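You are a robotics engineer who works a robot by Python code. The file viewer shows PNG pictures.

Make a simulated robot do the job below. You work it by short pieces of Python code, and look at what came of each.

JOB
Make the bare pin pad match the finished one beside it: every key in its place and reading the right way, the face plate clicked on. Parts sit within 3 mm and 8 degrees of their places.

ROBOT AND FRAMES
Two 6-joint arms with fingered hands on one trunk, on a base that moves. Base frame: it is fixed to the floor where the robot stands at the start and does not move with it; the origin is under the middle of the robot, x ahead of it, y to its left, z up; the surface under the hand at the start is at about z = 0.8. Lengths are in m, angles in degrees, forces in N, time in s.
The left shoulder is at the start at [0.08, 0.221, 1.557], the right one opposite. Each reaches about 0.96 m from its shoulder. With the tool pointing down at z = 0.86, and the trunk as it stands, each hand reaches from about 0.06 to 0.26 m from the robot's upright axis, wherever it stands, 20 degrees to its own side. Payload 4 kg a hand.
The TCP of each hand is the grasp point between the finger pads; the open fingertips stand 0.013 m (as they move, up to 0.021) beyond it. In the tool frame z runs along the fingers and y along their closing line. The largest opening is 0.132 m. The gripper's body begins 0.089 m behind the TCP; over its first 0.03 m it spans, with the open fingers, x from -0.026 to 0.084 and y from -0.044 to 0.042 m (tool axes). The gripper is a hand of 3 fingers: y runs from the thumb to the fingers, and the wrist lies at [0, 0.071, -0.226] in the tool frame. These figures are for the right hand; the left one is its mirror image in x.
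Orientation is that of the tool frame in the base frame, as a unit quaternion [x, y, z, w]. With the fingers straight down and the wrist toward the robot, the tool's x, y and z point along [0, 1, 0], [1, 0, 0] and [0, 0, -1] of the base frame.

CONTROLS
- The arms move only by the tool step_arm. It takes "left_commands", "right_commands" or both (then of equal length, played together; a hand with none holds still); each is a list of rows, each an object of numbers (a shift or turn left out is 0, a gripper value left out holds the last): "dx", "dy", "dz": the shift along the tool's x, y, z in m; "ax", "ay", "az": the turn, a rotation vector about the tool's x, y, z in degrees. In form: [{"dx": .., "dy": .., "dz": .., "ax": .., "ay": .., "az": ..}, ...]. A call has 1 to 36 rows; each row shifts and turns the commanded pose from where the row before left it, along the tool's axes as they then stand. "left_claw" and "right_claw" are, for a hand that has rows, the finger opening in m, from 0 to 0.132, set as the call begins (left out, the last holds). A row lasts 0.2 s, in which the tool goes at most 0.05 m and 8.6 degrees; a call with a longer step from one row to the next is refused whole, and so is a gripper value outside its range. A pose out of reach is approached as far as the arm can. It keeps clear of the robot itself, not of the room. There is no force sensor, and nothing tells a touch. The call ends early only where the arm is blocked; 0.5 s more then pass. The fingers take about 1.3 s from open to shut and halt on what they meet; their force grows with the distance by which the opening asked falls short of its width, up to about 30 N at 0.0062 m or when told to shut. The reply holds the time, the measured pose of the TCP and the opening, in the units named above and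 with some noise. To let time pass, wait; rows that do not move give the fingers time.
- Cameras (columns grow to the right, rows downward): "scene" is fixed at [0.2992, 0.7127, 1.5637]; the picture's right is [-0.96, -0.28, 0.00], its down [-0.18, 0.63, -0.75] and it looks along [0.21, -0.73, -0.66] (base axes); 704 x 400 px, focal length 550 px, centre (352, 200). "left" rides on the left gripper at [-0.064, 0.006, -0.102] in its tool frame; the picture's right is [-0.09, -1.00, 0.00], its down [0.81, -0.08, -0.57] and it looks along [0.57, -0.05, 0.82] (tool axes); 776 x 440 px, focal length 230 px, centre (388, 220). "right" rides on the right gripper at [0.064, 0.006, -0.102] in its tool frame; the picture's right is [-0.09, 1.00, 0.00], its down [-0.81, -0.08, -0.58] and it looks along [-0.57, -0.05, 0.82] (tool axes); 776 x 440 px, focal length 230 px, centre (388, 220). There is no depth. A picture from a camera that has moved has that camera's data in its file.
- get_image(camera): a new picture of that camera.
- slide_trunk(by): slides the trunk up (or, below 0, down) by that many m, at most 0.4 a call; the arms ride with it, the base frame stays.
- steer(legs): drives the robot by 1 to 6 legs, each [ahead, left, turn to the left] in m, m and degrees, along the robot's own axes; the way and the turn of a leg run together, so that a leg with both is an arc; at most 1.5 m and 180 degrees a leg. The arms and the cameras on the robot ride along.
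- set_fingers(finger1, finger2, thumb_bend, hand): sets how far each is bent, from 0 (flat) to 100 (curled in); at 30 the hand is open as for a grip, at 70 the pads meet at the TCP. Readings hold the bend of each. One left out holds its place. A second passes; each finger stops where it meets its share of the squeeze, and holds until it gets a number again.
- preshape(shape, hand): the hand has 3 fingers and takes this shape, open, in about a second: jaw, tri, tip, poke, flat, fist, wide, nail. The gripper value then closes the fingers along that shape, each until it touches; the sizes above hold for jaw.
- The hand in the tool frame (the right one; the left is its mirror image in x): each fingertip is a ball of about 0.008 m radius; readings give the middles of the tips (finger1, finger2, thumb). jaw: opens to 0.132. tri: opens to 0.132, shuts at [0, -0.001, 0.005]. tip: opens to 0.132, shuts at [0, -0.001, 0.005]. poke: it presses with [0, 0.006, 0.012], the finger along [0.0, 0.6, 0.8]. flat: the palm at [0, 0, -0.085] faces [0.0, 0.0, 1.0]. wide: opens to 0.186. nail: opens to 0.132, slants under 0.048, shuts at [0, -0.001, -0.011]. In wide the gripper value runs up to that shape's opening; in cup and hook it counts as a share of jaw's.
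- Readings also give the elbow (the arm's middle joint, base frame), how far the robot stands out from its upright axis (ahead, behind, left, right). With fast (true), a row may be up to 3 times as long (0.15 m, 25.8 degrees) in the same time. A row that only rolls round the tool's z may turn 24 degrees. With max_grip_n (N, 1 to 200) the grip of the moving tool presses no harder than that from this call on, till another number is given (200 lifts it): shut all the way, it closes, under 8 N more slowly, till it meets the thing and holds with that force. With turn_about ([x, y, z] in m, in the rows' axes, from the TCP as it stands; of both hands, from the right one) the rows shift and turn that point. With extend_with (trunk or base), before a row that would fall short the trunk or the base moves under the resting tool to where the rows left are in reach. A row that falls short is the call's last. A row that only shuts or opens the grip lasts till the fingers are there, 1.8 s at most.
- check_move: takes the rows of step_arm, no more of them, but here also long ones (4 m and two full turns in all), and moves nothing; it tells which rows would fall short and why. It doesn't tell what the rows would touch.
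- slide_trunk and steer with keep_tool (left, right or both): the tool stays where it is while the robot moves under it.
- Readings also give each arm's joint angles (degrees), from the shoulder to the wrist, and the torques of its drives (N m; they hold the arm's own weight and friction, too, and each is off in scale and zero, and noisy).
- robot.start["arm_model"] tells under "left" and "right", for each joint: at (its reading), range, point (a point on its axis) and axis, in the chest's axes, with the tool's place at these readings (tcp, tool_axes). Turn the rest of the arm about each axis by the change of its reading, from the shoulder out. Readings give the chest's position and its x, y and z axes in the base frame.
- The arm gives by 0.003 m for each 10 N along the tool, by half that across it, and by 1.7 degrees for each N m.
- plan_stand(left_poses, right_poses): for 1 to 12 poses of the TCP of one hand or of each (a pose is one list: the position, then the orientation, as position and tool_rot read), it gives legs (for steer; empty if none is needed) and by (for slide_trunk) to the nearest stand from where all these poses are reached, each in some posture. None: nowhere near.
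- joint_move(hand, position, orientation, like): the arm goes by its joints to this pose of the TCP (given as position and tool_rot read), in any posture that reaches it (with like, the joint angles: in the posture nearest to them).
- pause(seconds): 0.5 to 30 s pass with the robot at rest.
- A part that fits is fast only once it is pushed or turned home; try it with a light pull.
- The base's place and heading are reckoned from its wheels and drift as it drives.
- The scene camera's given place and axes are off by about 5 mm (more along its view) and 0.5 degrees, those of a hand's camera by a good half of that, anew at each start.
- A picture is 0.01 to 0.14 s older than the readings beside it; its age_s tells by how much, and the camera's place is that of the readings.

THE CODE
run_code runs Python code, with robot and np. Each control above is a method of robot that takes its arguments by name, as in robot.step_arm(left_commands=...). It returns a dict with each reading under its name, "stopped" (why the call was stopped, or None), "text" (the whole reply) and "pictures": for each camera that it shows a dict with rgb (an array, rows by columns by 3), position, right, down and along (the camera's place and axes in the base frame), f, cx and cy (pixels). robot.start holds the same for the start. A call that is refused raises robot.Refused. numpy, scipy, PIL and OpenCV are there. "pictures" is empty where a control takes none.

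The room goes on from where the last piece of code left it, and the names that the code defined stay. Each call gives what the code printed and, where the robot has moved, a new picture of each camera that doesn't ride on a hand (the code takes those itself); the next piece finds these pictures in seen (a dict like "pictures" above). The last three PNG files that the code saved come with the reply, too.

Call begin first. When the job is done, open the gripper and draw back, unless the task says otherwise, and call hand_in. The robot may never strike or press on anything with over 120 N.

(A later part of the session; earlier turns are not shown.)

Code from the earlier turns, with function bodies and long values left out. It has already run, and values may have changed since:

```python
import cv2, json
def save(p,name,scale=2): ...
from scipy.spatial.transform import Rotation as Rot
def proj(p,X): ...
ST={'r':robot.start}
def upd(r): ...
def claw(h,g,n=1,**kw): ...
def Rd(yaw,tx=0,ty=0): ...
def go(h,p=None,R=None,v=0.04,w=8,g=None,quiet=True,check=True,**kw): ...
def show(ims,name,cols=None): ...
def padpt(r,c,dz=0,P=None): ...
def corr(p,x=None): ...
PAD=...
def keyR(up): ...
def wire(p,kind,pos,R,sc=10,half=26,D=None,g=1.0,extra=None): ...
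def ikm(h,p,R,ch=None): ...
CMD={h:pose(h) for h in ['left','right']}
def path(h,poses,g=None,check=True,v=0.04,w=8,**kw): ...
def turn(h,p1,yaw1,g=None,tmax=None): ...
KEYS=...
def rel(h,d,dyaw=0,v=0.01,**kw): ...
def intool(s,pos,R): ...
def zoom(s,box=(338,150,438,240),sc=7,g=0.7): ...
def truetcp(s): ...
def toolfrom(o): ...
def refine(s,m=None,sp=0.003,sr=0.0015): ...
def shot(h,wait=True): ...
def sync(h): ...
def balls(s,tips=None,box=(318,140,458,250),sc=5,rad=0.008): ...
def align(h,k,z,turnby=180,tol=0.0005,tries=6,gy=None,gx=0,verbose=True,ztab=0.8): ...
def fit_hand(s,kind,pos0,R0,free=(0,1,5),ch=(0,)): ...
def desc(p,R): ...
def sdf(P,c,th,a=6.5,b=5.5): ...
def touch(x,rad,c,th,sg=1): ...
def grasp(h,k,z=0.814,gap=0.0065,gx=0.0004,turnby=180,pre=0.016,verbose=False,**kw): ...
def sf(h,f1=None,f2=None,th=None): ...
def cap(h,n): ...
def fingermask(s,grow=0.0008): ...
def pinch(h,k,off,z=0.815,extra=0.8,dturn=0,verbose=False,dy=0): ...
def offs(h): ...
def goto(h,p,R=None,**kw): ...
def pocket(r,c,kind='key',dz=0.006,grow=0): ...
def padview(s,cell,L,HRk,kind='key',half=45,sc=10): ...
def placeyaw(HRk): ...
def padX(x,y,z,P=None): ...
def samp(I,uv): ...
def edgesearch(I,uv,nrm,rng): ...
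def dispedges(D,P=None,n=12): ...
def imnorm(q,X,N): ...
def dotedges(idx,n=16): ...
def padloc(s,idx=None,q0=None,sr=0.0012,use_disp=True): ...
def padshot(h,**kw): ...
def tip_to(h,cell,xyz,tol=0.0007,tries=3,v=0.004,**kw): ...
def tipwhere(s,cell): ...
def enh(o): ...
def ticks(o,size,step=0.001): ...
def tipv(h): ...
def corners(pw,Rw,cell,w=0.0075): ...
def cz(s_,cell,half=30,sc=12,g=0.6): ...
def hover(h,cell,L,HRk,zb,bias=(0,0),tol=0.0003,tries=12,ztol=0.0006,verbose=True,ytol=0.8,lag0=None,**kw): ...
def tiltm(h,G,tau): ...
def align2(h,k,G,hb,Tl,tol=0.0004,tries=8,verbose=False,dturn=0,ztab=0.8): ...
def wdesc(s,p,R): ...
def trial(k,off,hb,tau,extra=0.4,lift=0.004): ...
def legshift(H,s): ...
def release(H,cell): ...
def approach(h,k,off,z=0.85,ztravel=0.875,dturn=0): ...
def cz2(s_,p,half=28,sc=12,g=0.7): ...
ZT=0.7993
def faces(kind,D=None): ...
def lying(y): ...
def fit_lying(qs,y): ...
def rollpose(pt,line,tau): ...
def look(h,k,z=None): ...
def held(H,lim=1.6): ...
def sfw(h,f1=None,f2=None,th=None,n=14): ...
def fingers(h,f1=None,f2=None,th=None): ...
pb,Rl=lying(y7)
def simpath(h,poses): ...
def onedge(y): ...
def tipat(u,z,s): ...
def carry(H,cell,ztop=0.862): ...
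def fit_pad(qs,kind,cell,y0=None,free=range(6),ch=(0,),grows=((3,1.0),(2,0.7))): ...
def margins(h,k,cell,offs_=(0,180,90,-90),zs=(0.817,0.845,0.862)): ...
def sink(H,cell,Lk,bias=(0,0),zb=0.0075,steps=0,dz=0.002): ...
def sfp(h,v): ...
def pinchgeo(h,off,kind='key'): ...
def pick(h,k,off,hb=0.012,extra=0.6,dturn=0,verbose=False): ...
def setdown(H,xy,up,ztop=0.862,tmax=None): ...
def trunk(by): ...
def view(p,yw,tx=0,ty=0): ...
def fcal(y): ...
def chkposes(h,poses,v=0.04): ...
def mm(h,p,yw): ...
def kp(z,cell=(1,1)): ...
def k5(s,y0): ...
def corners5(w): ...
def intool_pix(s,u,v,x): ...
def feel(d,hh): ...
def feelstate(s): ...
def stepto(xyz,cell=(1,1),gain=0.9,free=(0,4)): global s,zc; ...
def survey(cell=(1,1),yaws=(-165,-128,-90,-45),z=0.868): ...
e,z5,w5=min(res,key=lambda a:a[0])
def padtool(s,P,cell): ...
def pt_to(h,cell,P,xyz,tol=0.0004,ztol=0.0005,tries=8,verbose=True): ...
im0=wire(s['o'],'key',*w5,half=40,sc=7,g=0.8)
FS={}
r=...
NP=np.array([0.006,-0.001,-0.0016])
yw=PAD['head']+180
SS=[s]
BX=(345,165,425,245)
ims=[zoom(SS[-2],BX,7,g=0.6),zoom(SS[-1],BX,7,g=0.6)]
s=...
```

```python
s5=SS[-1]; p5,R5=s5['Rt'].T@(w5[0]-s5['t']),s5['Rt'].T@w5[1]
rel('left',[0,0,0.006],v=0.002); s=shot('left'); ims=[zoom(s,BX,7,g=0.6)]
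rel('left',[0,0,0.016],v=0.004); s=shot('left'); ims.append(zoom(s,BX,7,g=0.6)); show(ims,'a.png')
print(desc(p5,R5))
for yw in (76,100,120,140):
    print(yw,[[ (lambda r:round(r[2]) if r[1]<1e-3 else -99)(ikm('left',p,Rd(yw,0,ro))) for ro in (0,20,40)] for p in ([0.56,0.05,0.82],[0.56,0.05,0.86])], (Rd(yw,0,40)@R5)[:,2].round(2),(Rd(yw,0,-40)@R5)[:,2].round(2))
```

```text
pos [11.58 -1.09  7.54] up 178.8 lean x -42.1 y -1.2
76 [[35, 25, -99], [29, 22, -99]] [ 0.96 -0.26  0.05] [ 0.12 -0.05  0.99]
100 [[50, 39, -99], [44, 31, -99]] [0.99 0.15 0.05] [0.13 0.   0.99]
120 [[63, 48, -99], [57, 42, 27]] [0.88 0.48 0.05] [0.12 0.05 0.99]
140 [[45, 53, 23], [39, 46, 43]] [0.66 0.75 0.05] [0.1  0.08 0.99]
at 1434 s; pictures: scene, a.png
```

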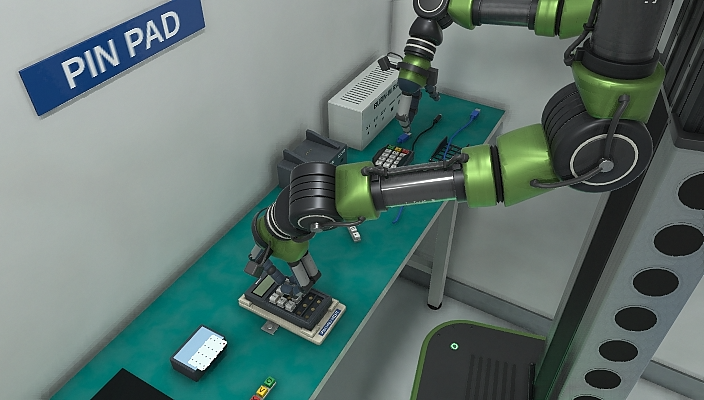

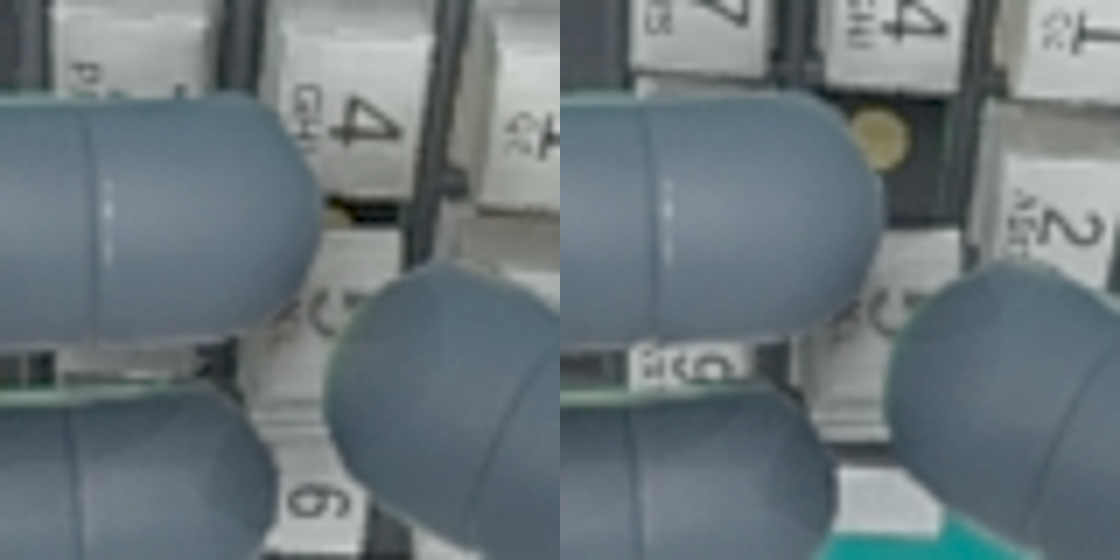

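```python
for yw in (76,90,105,120):
    print(yw,[[ (lambda r:round(r[2]) if r[1]<1e-3 else -99)(ikm('left',p,Rd(yw,0,ro))) for ro in (0,-20,-38)] for p in ([0.56,0.05,0.81],[0.56,0.05,0.85])])
turn('left',[0.565,0.10,0.862],120); ims=[zoom(shot('left'),BX,7,g=0.6)]
turn('left',[0.565,0.05,0.85],90)
go('left',[0.565,0.05,0.835],Rd(90,0,-38),v=0.01,w=4); s=shot('left'); ims.append(zoom(s,BX,7,g=0.6))
C5=np.array([[a,b_,c_] for a in(-.00745,.00745) for b_ in (-.0064,.0064) for c_ in (0,.005)])
low=(s['tcp']+(p5+C5@R5.T)@s['R'].T)[:,2].min(); print('lowest corner over bench',low-ZT,(s['R']@R5)[:,2],s['q'])
show(ims,'a.png'); save(s,'b.png')
```

```text
76 [[37, 49, 57], [31, 43, 53]]
90 [[45, 59, 54], [39, 56, 50]]
105 [[54, 57, 53], [49, 54, 49]]
120 [[65, 57, 31], [59, 54, 38]]
lowest corner over bench 0.023532117290383958 [ 0.1561 -0.0236  0.9875] [-4.4, -14.4, 0.0, 76.6, 64.5, -42.2, 36.9]
at 1441 s; pictures: scene, a.png, b.png
```

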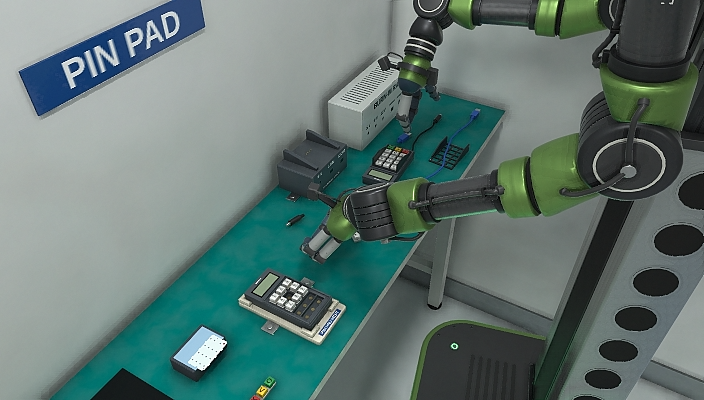

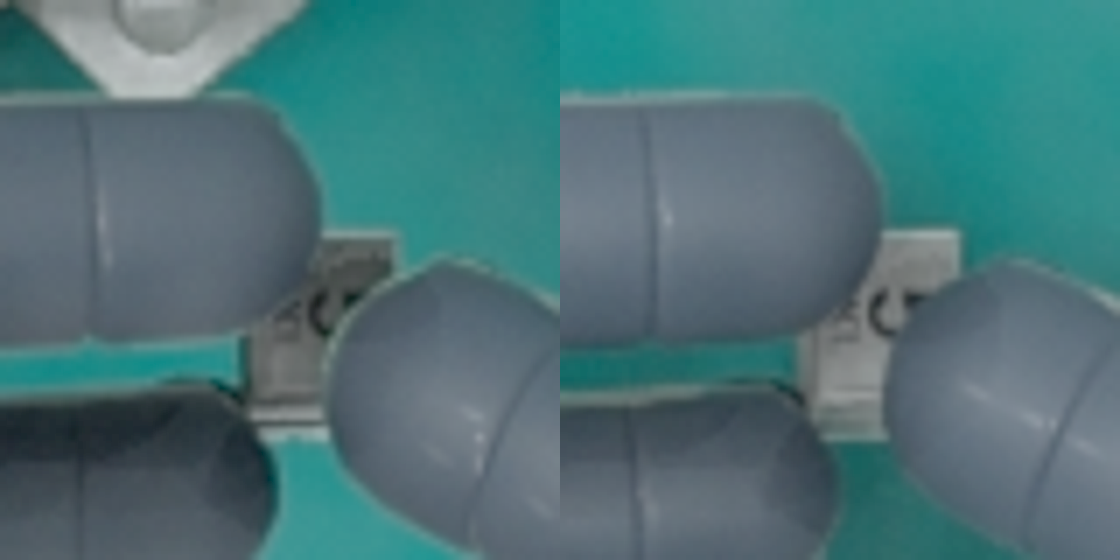

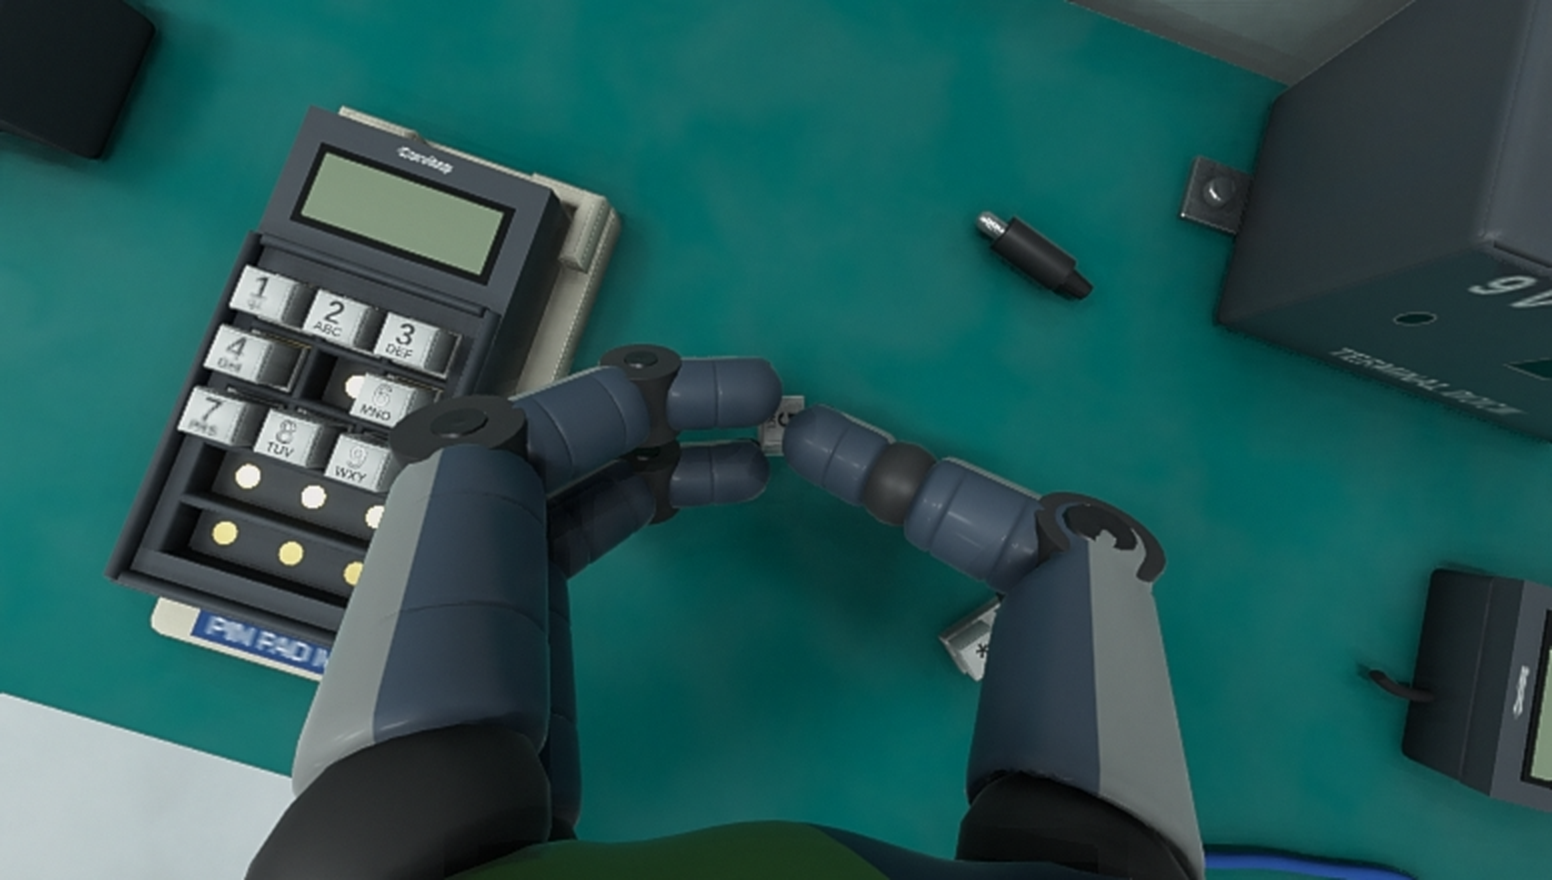

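```python
rel('left',[0,0,-0.016],v=0.006); s=shot('left'); low=(s['tcp']+(p5+C5@R5.T)@s['R'].T)[:,2].min(); rel('left',[0,0,ZT+0.0008-low],v=0.002); s=shot('left')
pw=s['tcp']+s['R']@p5; print((s['tcp']+(p5+C5@R5.T)@s['R'].T)[:,2].min()-ZT)
ims=[zoom(s,BX,7,g=0.6)]
claw('left',0.008,5); ims.append(zoom(shot('left'),BX,7,g=0.6)); claw('left',0.018,5)
rel('left',[0,0,0.02],v=0.006); go('left',[pw[0]-0.01,pw[1],0.845],Rd(90),v=0.01)
KEYS['5']=[pw[0],pw[1],-90]; s,x,e,im=look('left','5'); print(x,e); ims.append(im); show(ims,'a.png')
```

```text
0.0017834325383829785
[  0.5594   0.0486 -83.8052   0.7993] 5.369035341650375
at 1452 s; pictures: scene, a.png
```

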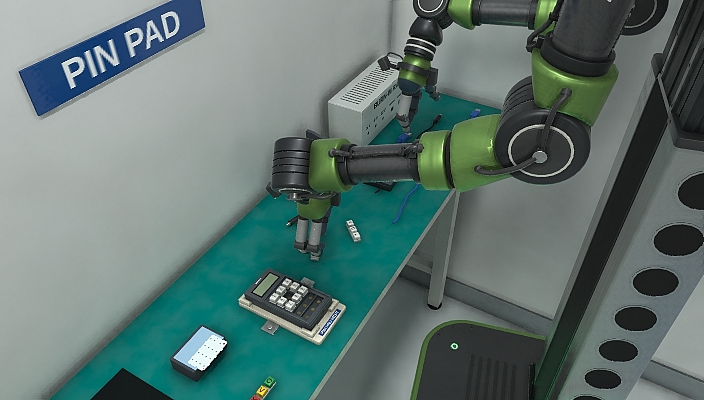

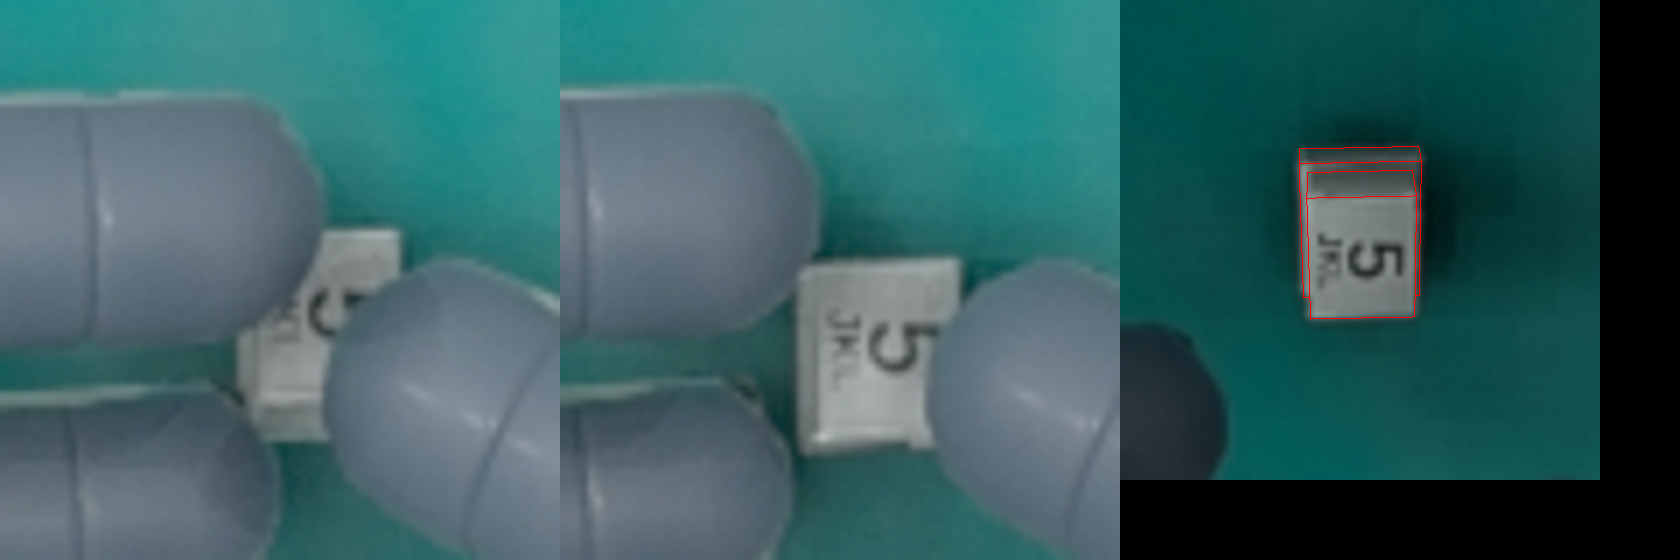

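```python
KEYS['5']=list(x[:3])
def nailmask(s,grow=0.001):
    q=corr(s); m=np.zeros((440,776),np.uint8); R=s['R']; t0=s['tcp']
    for i,t in enumerate(s['tips']):
        t=np.array(t,float); sg=-1 if i==2 else 1
        t[0]=0 if i==2 else 0.012*np.sign(t[0]); t[2]=-0.012 if i==2 else -0.0108
        rad=(0.0090 if i==2 else 0.0080)+grow; P=[]
        for L in (0,0.02):
            c=t0+R@(t+L*np.array([0,sg*0.93,-0.36])); a=c-q['position']; a/=np.linalg.norm(a); e1=np.cross(a,[0,0.3,1.]);e1/=np.linalg.norm(e1);e2=np.cross(a,e1)
            P.append(proj(q,c+rad*np.array([np.cos(k)*e1+np.sin(k)*e2 for k in np.linspace(0,2*np.pi,30)])))
        cv2.fillConvexPoly(m,np.round((cv2.convexHull(np.vstack(P).astype(np.float32))-0.5)*16).astype(np.int32),1,shift=4)
    return m
ballmask=fingermask
claw('left',0.02,4)
Gn=dict(turnby=174,gx=0.0063,gy=-0.0008)
s,x=align2('left','5',Gn,0.0089-0.005-0.0007,np.eye(3),verbose=True)
p0,R0_=intool(s,np.array([x[0],x[1],x[3]]),keyR(x[2])); print(desc(p0,R0_))
H=dict(k='5',kind='key',p=p0,R=R0_,s=s,h='left'); ims=[wire(corr(s),'key',s['tcp']+s['R']@p0,s['R']@R0_,half=36,sc=8,g=0.7)]
fingermask=nailmask
for g_ in (0.008,0.003,0.0):
    claw('left',g_,6,max_grip_n=2); s1=shot('left'); p_,R_,e_,im=fit_hand(s1,'key',p0,R0_); print(g_,s1['gap'],desc(p_,R_),round(e_,1)); ims.append(im)
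rel('left',[0,0,0.006],v=0.003); s1=shot('left'); p_,R_,e_,im=fit_hand(s1,'key',p0,R0_); print(desc(p_,R_),round(e_,1)); ims.append(im); ims.append(zoom(s1,BX,7,g=0.6))
show(ims,'a.png',3)
```

```text
align 5 [  0.5592   0.0485 -84.1022] 4.7 [ 13.82  -1.46 -39.17] 0.7
left at [0.5637 0.0474 0.8481] err mm [-1.2 -1.3  3.1] deg [-0.23 -0.57 -0.11] q [-3.1, 1.2, 0.0, 72.4, 41.8, -75.4, 80.9] gap 0.0187
left at [0.5668 0.0503 0.8089] err mm [1.9 1.6 3.1] deg [-0.23 -0.69 -0.11] q [-2.8, 4.7, 0.0, 60.9, 43.4, -69.6, 75.0] gap 0.0187
  align 5 [  0.5595   0.0481 -83.6485] 4.8 [-0.56 -0.94 -0.28] 0.9
  align 5 [  0.5596   0.0489 -83.6054] 4.9 [0.42 0.73 0.6 ] 1.1
  align 5 [  0.5598   0.049  -83.3895] 4.8 [-0.12  0.64  0.1 ] 0.4
  align 5 [  0.5598   0.0492 -83.3141] 5.1 [-0.17  0.61  0.08] 0.5
  align 5 [  0.5594   0.0491 -83.9054] 4.9 [ 0.24 -0.07 -0.31] 0.4
pos [ 6.04 -0.89  9.21] up -174.3 lean x 0.2 y 0.2
0.008 0.0085 pos [ 6.09 -0.88  9.21] up -174.3 lean x 0.2 y 0.2 3.2
0.003 0.0042 pos [ 6.33 -0.9   9.21] up -172.1 lean x 0.2 y 0.2 2.0
0.0 0.0 pos [ 6.08 -0.93  9.21] up -166.5 lean x 0.2 y 0.2 1.0
pos [ 6.54 -1.36  9.21] up -169.0 lean x 0.2 y 0.2 0.9
at 1467 s; pictures: scene, a.png
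```

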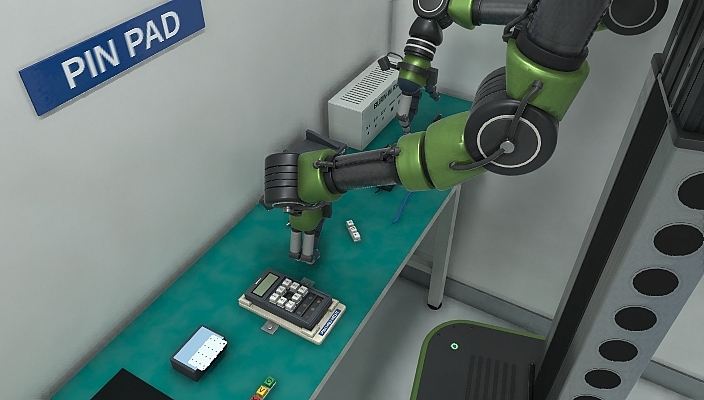

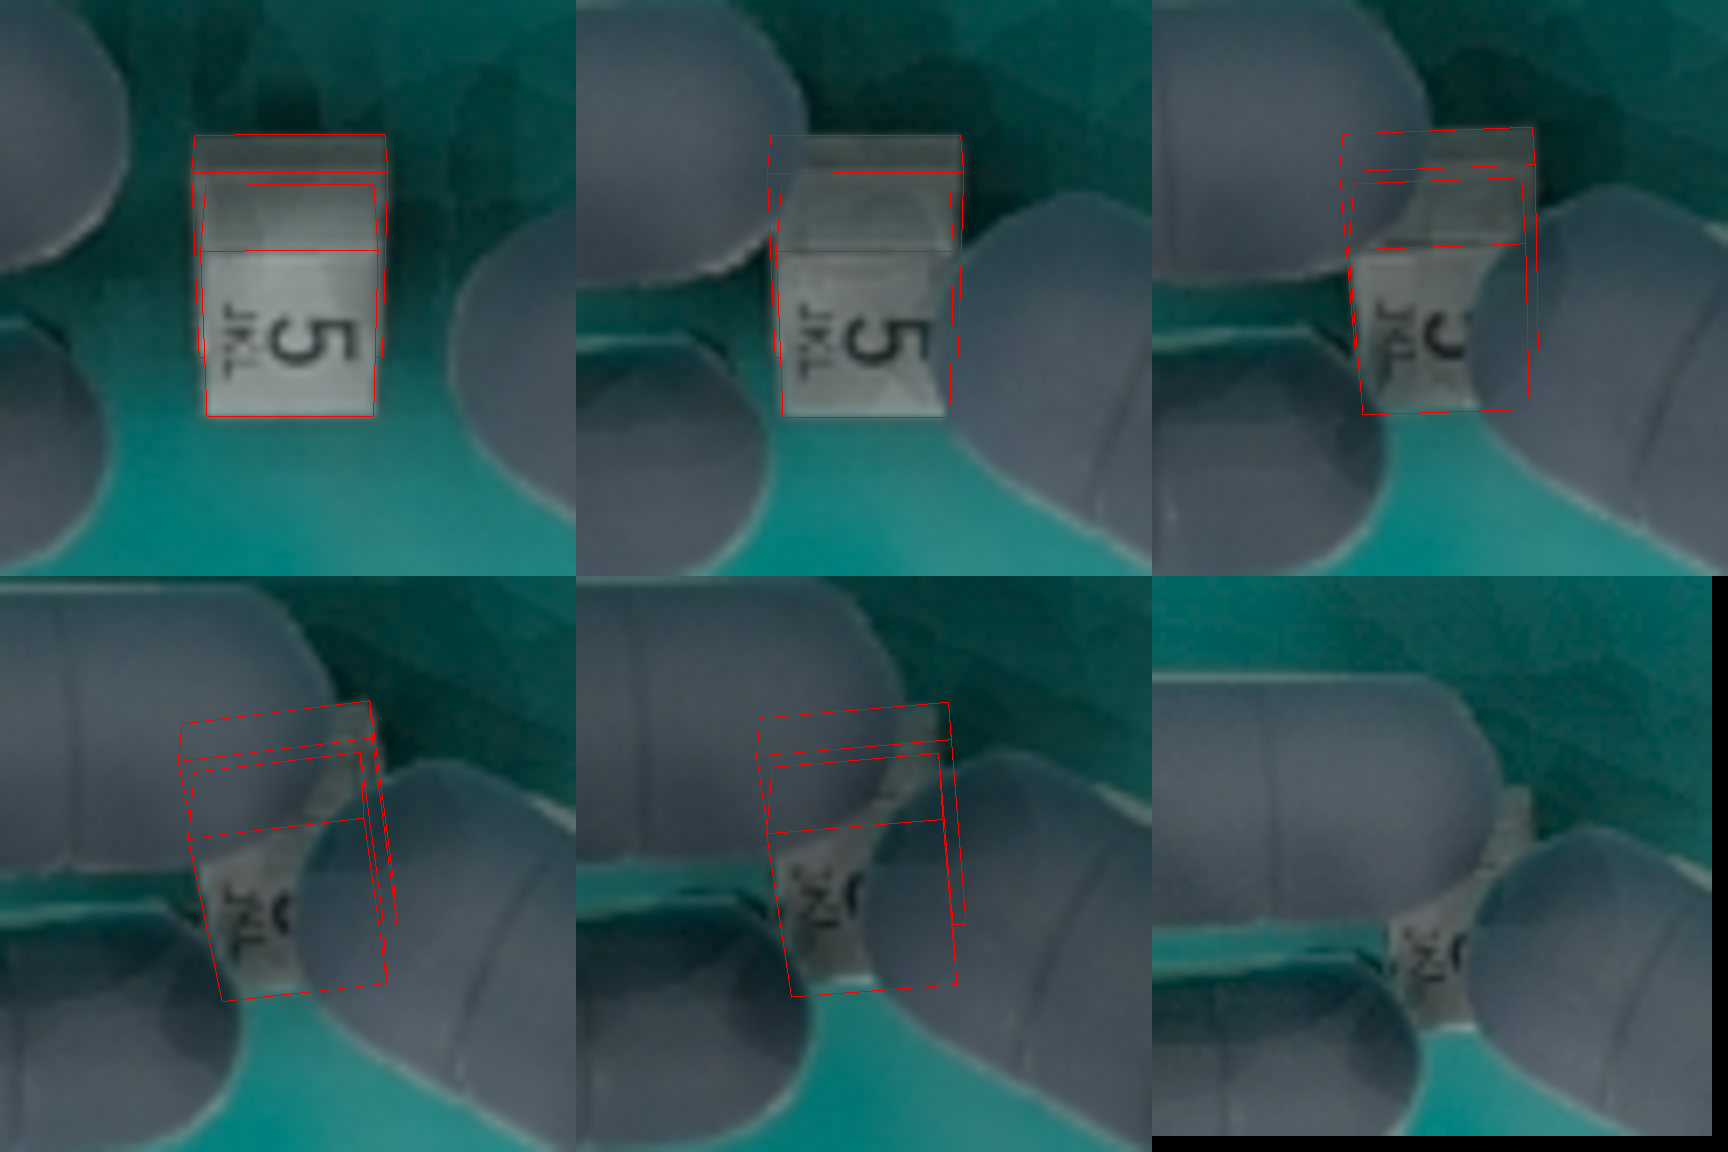

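```python
ims=[zoom(s1,BX,7,g=0.6)]
for i in range(2): r=sf('left',55,None,None); print(r['left_bend'],r['left_fingertips'])
s2=shot('left'); ims.append(zoom(s2,BX,7,g=0.6))
for fr in [(0,1,5),(0,1,3,4,5)]:
    p_,R_,e_,im=fit_hand(s2,'key',p0,R_,free=fr); print(desc(p_,R_),round(e_,1)); ims.append(im)
show(ims,'a.png',2)
```

```text
[73.0, 74.0, 59.0] [[-0.0126, 0.0102, -0.0082], [0.0122, 0.009, -0.0104], [0.0006, -0.0097, -0.0108]]
[71.0, 74.0, 59.0] [[-0.0119, 0.0126, -0.0067], [0.0122, 0.009, -0.0104], [0.0002, -0.0091, -0.0114]]
pos [ 6.97 -1.86  9.21] up -164.5 lean x 0.2 y 0.2 2.9
pos [ 8.01 -0.72  9.02] up -166.1 lean x -10.1 y -4.3 2.3
at 1470 s; pictures: scene, a.png
```

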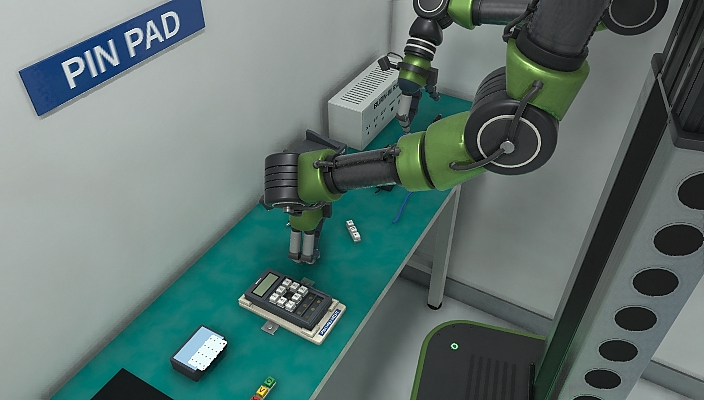

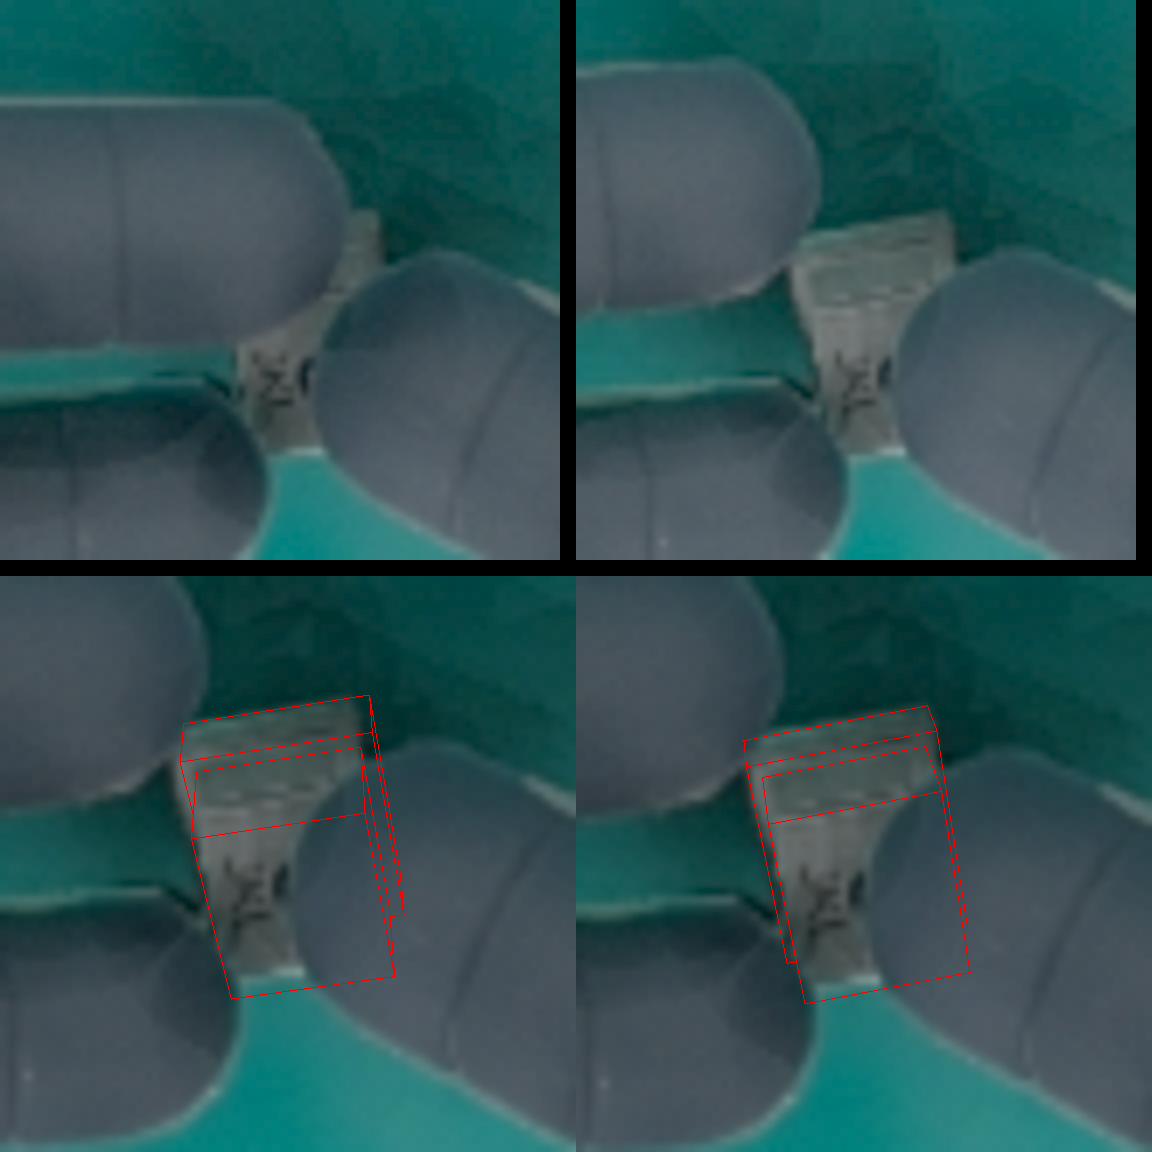

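```python
rel('left',[0,0,-0.005],v=0.003); claw('left',0.008,5); claw('left',0.018,5); rel('left',[0,0,0.004],v=0.004)
KEYS['5'][2]+=7; s,x,e,im=look('left','5'); print(x,e); KEYS['5']=list(x[:3])
def nailpick(turnby,gx,gy,zb,gs):
    global p0,R0_,H,ims,s1
    s,x=align2('left','5',dict(turnby=turnby,gx=gx,gy=gy),zb-0.0057,np.eye(3))
    p0,R0_=intool(s,np.array([x[0],x[1],x[3]]),keyR(x[2])); print(desc(p0,R0_))
    H=dict(k='5',kind='key',p=p0,R=R0_,s=s,h='left'); ims=[wire(corr(s),'key',s['tcp']+s['R']@p0,s['R']@R0_,half=36,sc=7,g=0.6)]
    for g_ in gs:
        claw('left',g_,6,max_grip_n=2); s1=shot('left'); print(g_,s1['gap'],s1['tips'][1:].tolist()); ims.append(wire(corr(s1),'key',s1['tcp']+s1['R']@p0,s1['R']@R0_,half=36,sc=7,g=0.6))
nailpick(166,0.0065,-0.0009,0.0089,(0.009,0.0055,0.002))
show(ims,'a.png',2)
```

```text
left at [0.5666 0.049  0.8116] err mm [ 2.1 -0.7  4.3] deg [ 0.04 -0.56 -0.33] q [-3.1, 5.1, 0.0, 60.9, 42.9, -69.8, 76.6] gap 0.0102
[  0.5565   0.0499 -75.3866   0.7993] 6.090273746362176
pos [ 6.14 -0.53  8.54] up -165.8 lean x 0.1 y -0.2
0.009 0.0106 [[0.0121, 0.0131, -0.0102], [0.0004, -0.0138, -0.0116]]
0.0055 0.0064 [[0.0105, 0.0111, -0.0113], [0.0001, -0.0118, -0.0124]]
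0.002 0.0018 [[0.0123, 0.0104, -0.0099], [0.0, -0.01, -0.012]]
at 1485 s; pictures: scene, a.png
```

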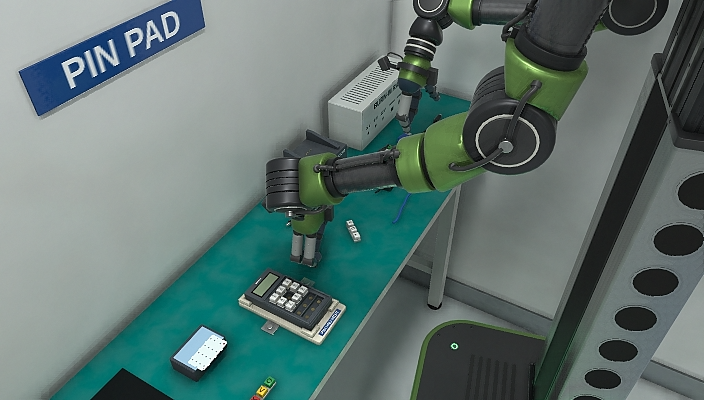

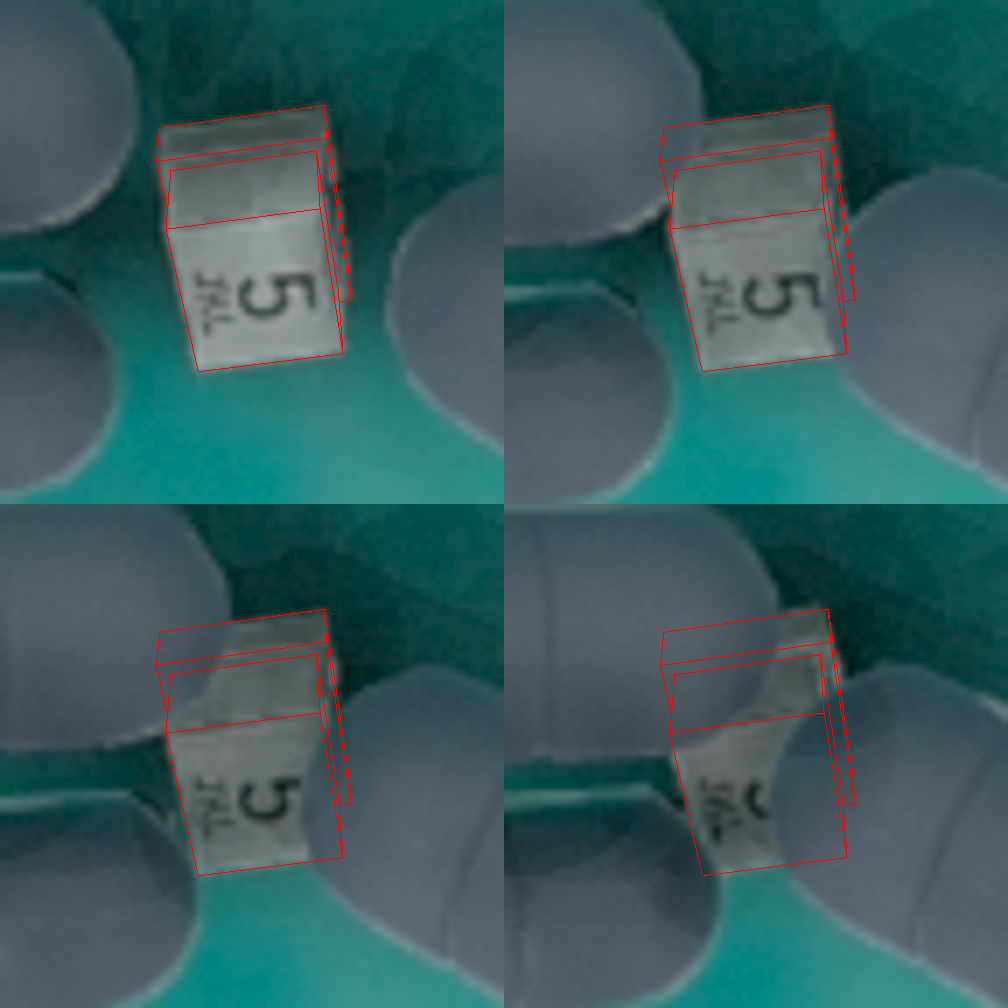

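```python
for i in range(3): r=sf('left',55,None,None)
print(r['left_bend'],r['left_fingertips']); s2=shot('left')
rel('left',[0,0,0.005],v=0.003); s3=shot('left')
ims=[wire(corr(s_),'key',s_['tcp']+s_['R']@p0,s_['R']@R0_,half=36,sc=8,g=0.6) for s_ in (s2,s3)]
for fr in [(0,1,5),(0,1,3,4,5)]:
    p_,R_,e_,im=fit_hand(s3,'key',p0,R0_,free=fr); print(desc(p_,R_),round(e_,1)); ims.append(im)
show(ims,'a.png',2)
```

```text
[68.0, 74.0, 58.0] [[-0.0121, 0.018, -0.0058], [0.0123, 0.0104, -0.0099], [0.0, -0.01, -0.012]]
pos [ 5.9  -1.04  8.54] up -160.4 lean x 0.0 y -0.2 4.0
pos [ 6.89 -0.36  8.42] up -163.2 lean x -7.7 y -3.9 3.5
at 1489 s; pictures: scene, a.png
```

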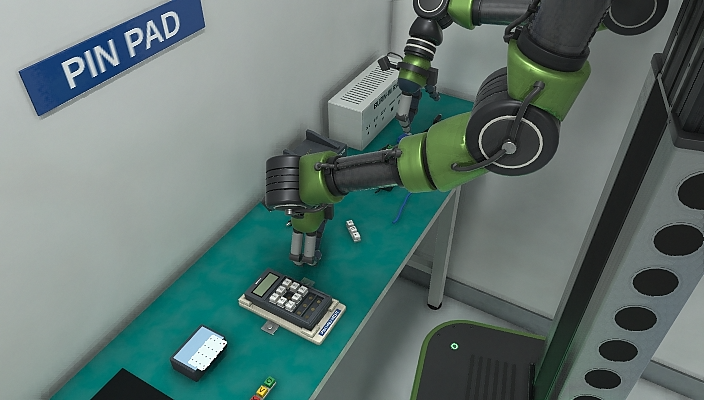

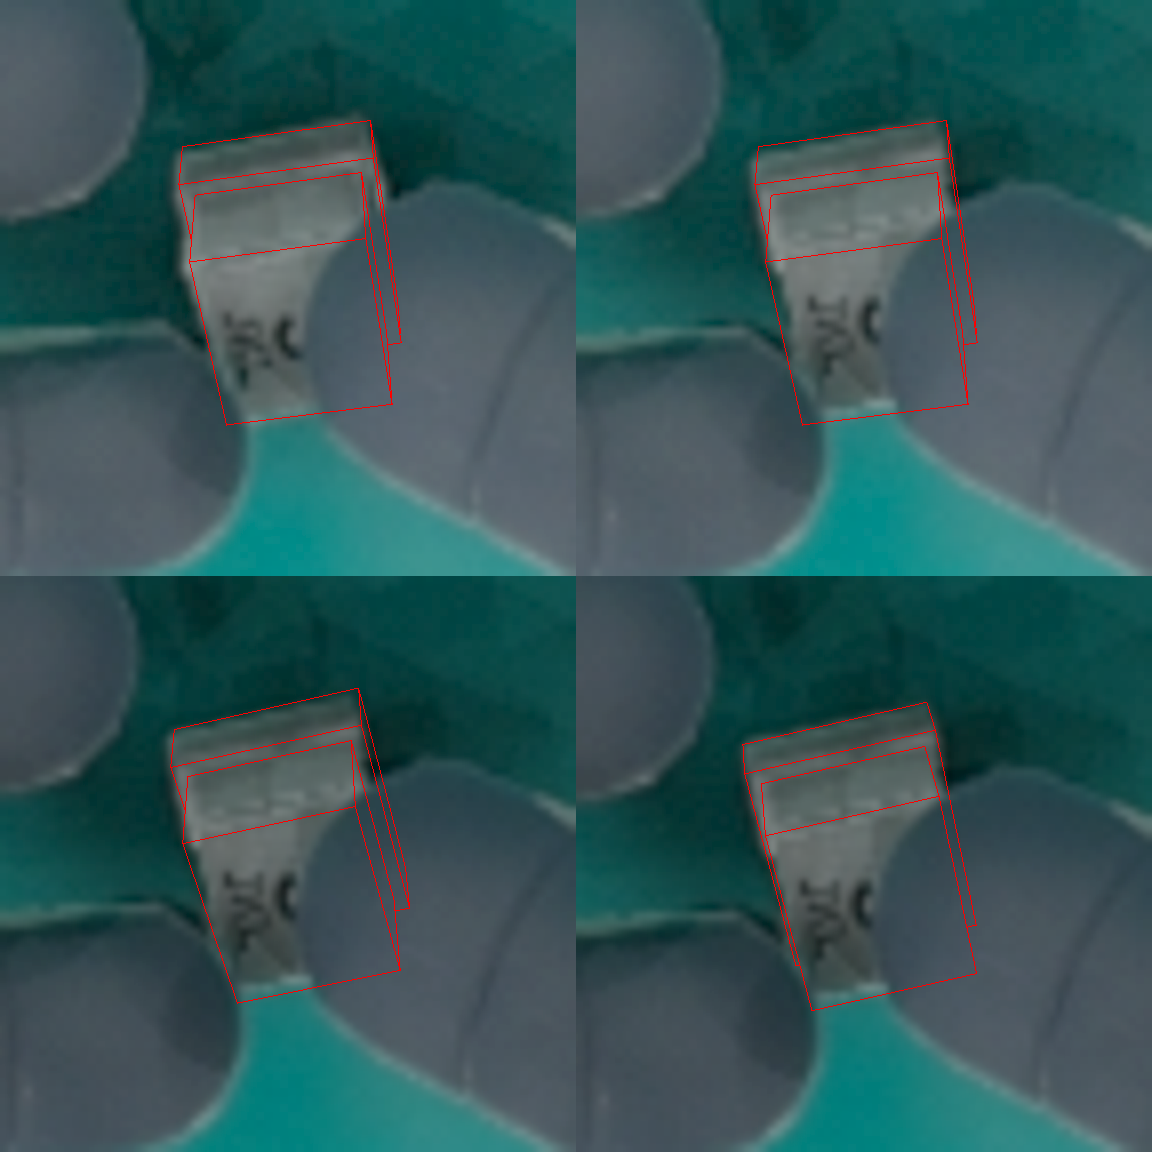

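```python
def nailtry(turnby,gx,gy,zb=0.0089,gs=(0.009,0.0055,0.002)):
    global s2,s3,pb,Rb
    nailpick(turnby,gx,gy,zb,gs)
    for i in range(3): r=sf('left',55,None,None)
    s2=shot('left'); pb,Rb,e_,im=fit_hand(s2,'key',p0,R0_); print('on bench',desc(pb,Rb),round(e_,1))
    rel('left',[0,0,0.005],v=0.003); s3=shot('left')
    p_,R_,e_,im3=fit_hand(s3,'key',pb,Rb,free=(0,1,3,4,5)); print('lifted',desc(p_,R_),round(e_,1))
    show([im,wire(corr(s3),'key',s3['tcp']+s3['R']@pb,s3['R']@Rb,half=36,sc=8,g=0.7),im3],'a.png')
def nailput():
    rel('left',[0,0,-0.0045],v=0.003); claw('left',0.008,5); claw('left',0.018,5); rel('left',[0,0,0.003],v=0.004)
    KEYS['5'][2]+=3; s,x,e,im=look('left','5'); print(x,e); KEYS['5']=list(x[:3])
nailput(); nailtry(162,0.0069,-0.0006)
```

```text
[  0.5564   0.0491 -74.648    0.7993] 5.545935803793093
pos [ 7.06 -0.62  9.05] up -162.0 lean x 0.4 y 0.2
0.009 0.0101 [[0.0115, 0.0134, -0.0113], [-0.0002, -0.0141, -0.0123]]
0.0055 0.0068 [[0.012, 0.0114, -0.0111], [-0.0004, -0.0126, -0.0119]]
0.002 0.0008 [[0.0127, 0.0093, -0.0104], [-0.0006, -0.0103, -0.0117]]
on bench pos [ 6.78 -1.24  9.05] up -161.9 lean x 0.4 y 0.2 3.4
left at [0.562  0.0498 0.8153] err mm [0.1 0.9 3.1] deg [ 0.02 -0.15 -0.16] q [-3.1, 4.7, 0.0, 62.2, 42.2, -72.4, 75.2] gap 0.0158
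lifted pos [ 6.79 -1.4   9.04] up -160.5 lean x 1.9 y 0.2 3.8
at 1508 s; pictures: scene, a.png
```

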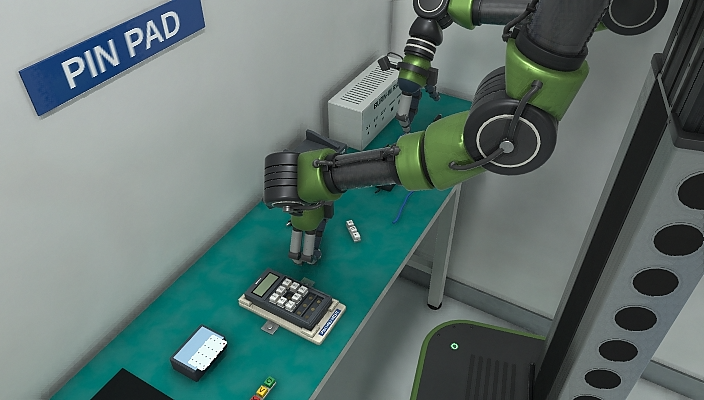

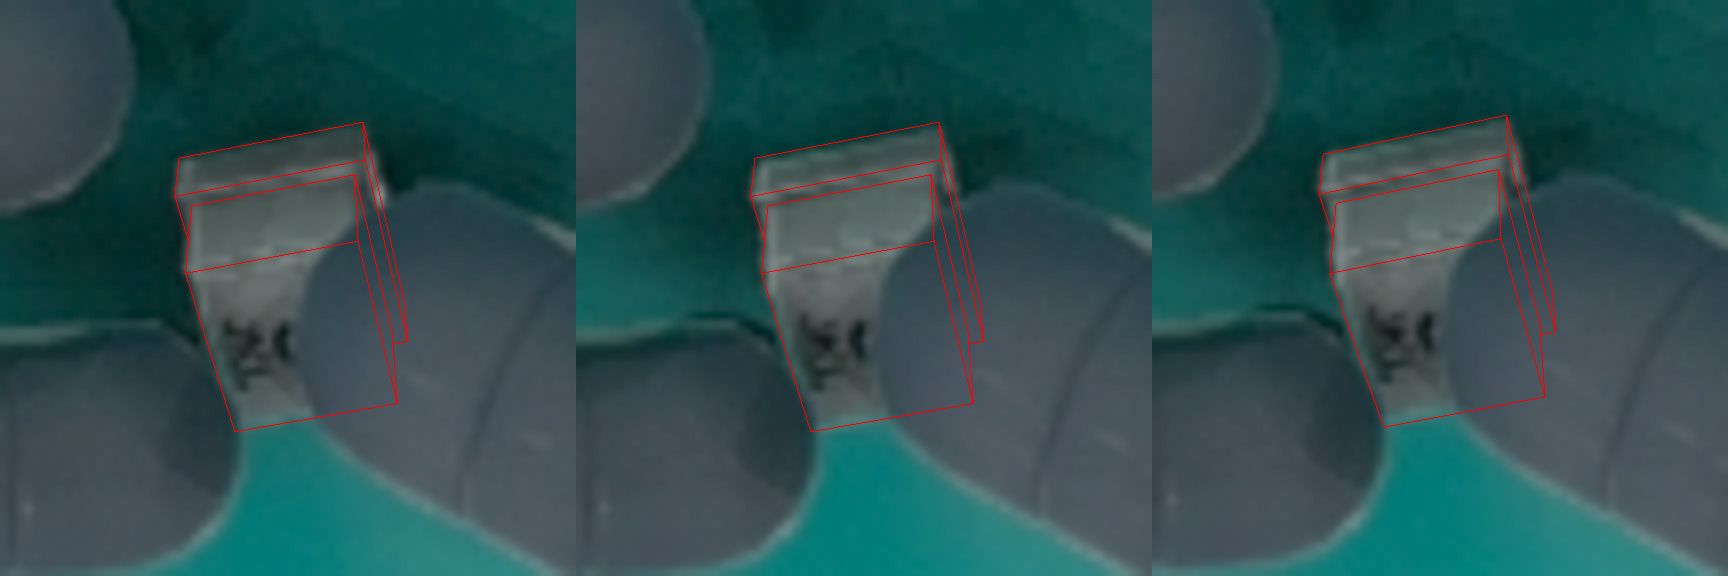

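```python
H=dict(k='5',kind='key',p=pb,R=Rb,s=s3,h='left')
def keyshift(H,s):
    "shift of the key's near side in the picture since H['s'], px"
    s0=H['s']; q=corr(s0); Rw=s0['R']@H['R']; o=s0['tcp']+s0['R']@H['p']
    g=np.array([[a,b_,0.013] for a in np.linspace(-0.004,0.004,20) for b_ in np.linspace(-0.0046,-0.0008,12)])
    uv=proj(q,o+g@Rw.T)
    def hp(s_):
        I=np.log(s_['rgb'].astype(np.float32).mean(2)+5); I=cv2.GaussianBlur(I,(0,0),0.6); return I-cv2.GaussianBlur(I,(0,0),1.6)
    A,B=hp(s0),hp(s); a=samp(A,uv); a=a-a.mean()
    def ncc(d): b=samp(B,uv+d); b=b-b.mean(); return (a@b)/np.sqrt((a@a)*(b@b))
    best=max(((ncc(np.array([i,j])),i,j) for i in np.arange(-3,3.1,0.2) for j in np.arange(-3,3.1,0.2)))
    return np.round(best[1:],1),round(float(best[0]),2)
rel('left',[0,0,0.04],v=0.006); s=shot('left'); print(keyshift(H,s))
for i in range(40):
    r=sf('left',0,None,None)
    if r['left_bend'][0]<4: break
s=shot('left'); print(i,r['left_bend'],r['left_fingertips'],keyshift(H,s))
show([wire(corr(s),'key',s['tcp']+s['R']@pb,s['R']@Rb,half=36,sc=8,g=0.7)],'a.png')
```

```text
(array([0., 0.]), 0.96)
22 [2.0, 74.0, 58.0] [[-0.0129, 0.1021, -0.0126], [0.0127, 0.0093, -0.0104], [-0.0006, -0.0103, -0.0117]] (array([0., 0.]), 0.96)
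at 1534 s; pictures: scene, a.png
```

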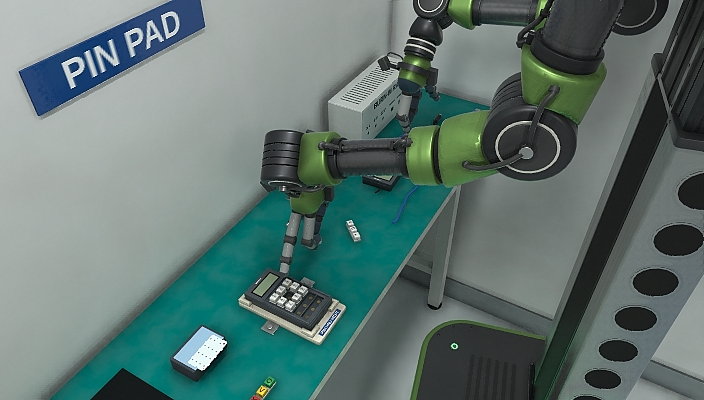

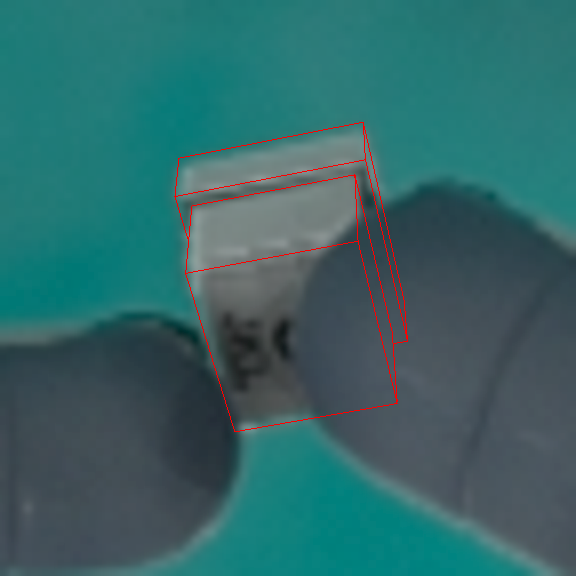

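```python
for fr in [(0,1,5),(0,1,3,4,5)]:
    p_,R_,e_,im=fit_hand(s,'key',pb,Rb,free=fr); print(desc(p_,R_),round(e_,1))
p1_,R1_,_,_=fit_hand(s,'key',pb,Rb); Lk=(p1_+pb)/2; Rk=Rot.from_matrix([R1_,Rb]).mean().as_matrix(); print(desc(Lk,Rk))
yw=placeyaw(Rk); pt=padpt(1,1,0.022)-Rd(yw)@Lk
go('left',[CMD['left'][0][0],CMD['left'][0][1],pt[2]],v=0.01)
path('left',[(pt,Rd(yw))],v=0.012,w=5); s=shot('left'); print(keyshift(H,s))
s=hover('left',(1,1),Lk,Rk,0.015,tol=0.0008,ztol=0.001); H['lag']=s['lag']
s=hover('left',(1,1),Lk,Rk,0.008,tol=0.00025,lag0=H['lag']); print(s['ok'],keyshift(H,s))
show([padview(s,(1,1),Lk,Rk,half=40,sc=10)],'a.png'); save(s,'b.png')
```

```text
pos [ 7.04 -1.33  9.05] up -161.5 lean x 0.4 y 0.2 3.9
pos [ 7.1  -1.57  9.04] up -160.7 lean x -0.0 y 1.6 3.9
pos [ 6.91 -1.28  9.05] up -161.7 lean x 0.4 y 0.2
(array([ 0.2, -0.4]), 0.78)
  hover right/up/z [-0.39 -4.12 -7.01] yaw 0 lag 0.0 137 0.12 
left at [0.5691 0.1739 0.8527] err mm [ 3.5 -0.9  0.4] deg [ 0.06 -0.1  -0.03] q [13.1, -6.3, 0.0, 81.4, 36.5, -50.8, 116.6] gap 0.0971
  hover right/up/z [-0.87  0.77 -1.03] yaw 0 lag 1.1 136 0.18 
  hover right/up/z [ 0.44  0.45 -0.45] yaw 0 lag 1.2 136 0.17 
  hover right/up/z [ 0.42  0.46 -7.47] yaw 0 lag 1.2 135 0.17 
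  hover right/up/z [ 2.24  0.25 -0.75] yaw 0 lag 2.0 120 0.18 
  hover right/up/z [-0.76 -0.38 -0.46] yaw 0 lag 2.4 127 0.17 
  hover right/up/z [ 0.5  -0.77  0.12] yaw 0 lag 2.2 122 0.15 
  hover right/up/z [-0.2   1.04  0.36] yaw 0 lag 1.8 127 0.18 
  hover right/up/z [ 0.11  0.12 -0.01] yaw 0 lag 2.0 125 0.14 
True (array([ 0.2, -0.4]), 0.76)
at 1548 s; pictures: scene, a.png, b.png
```

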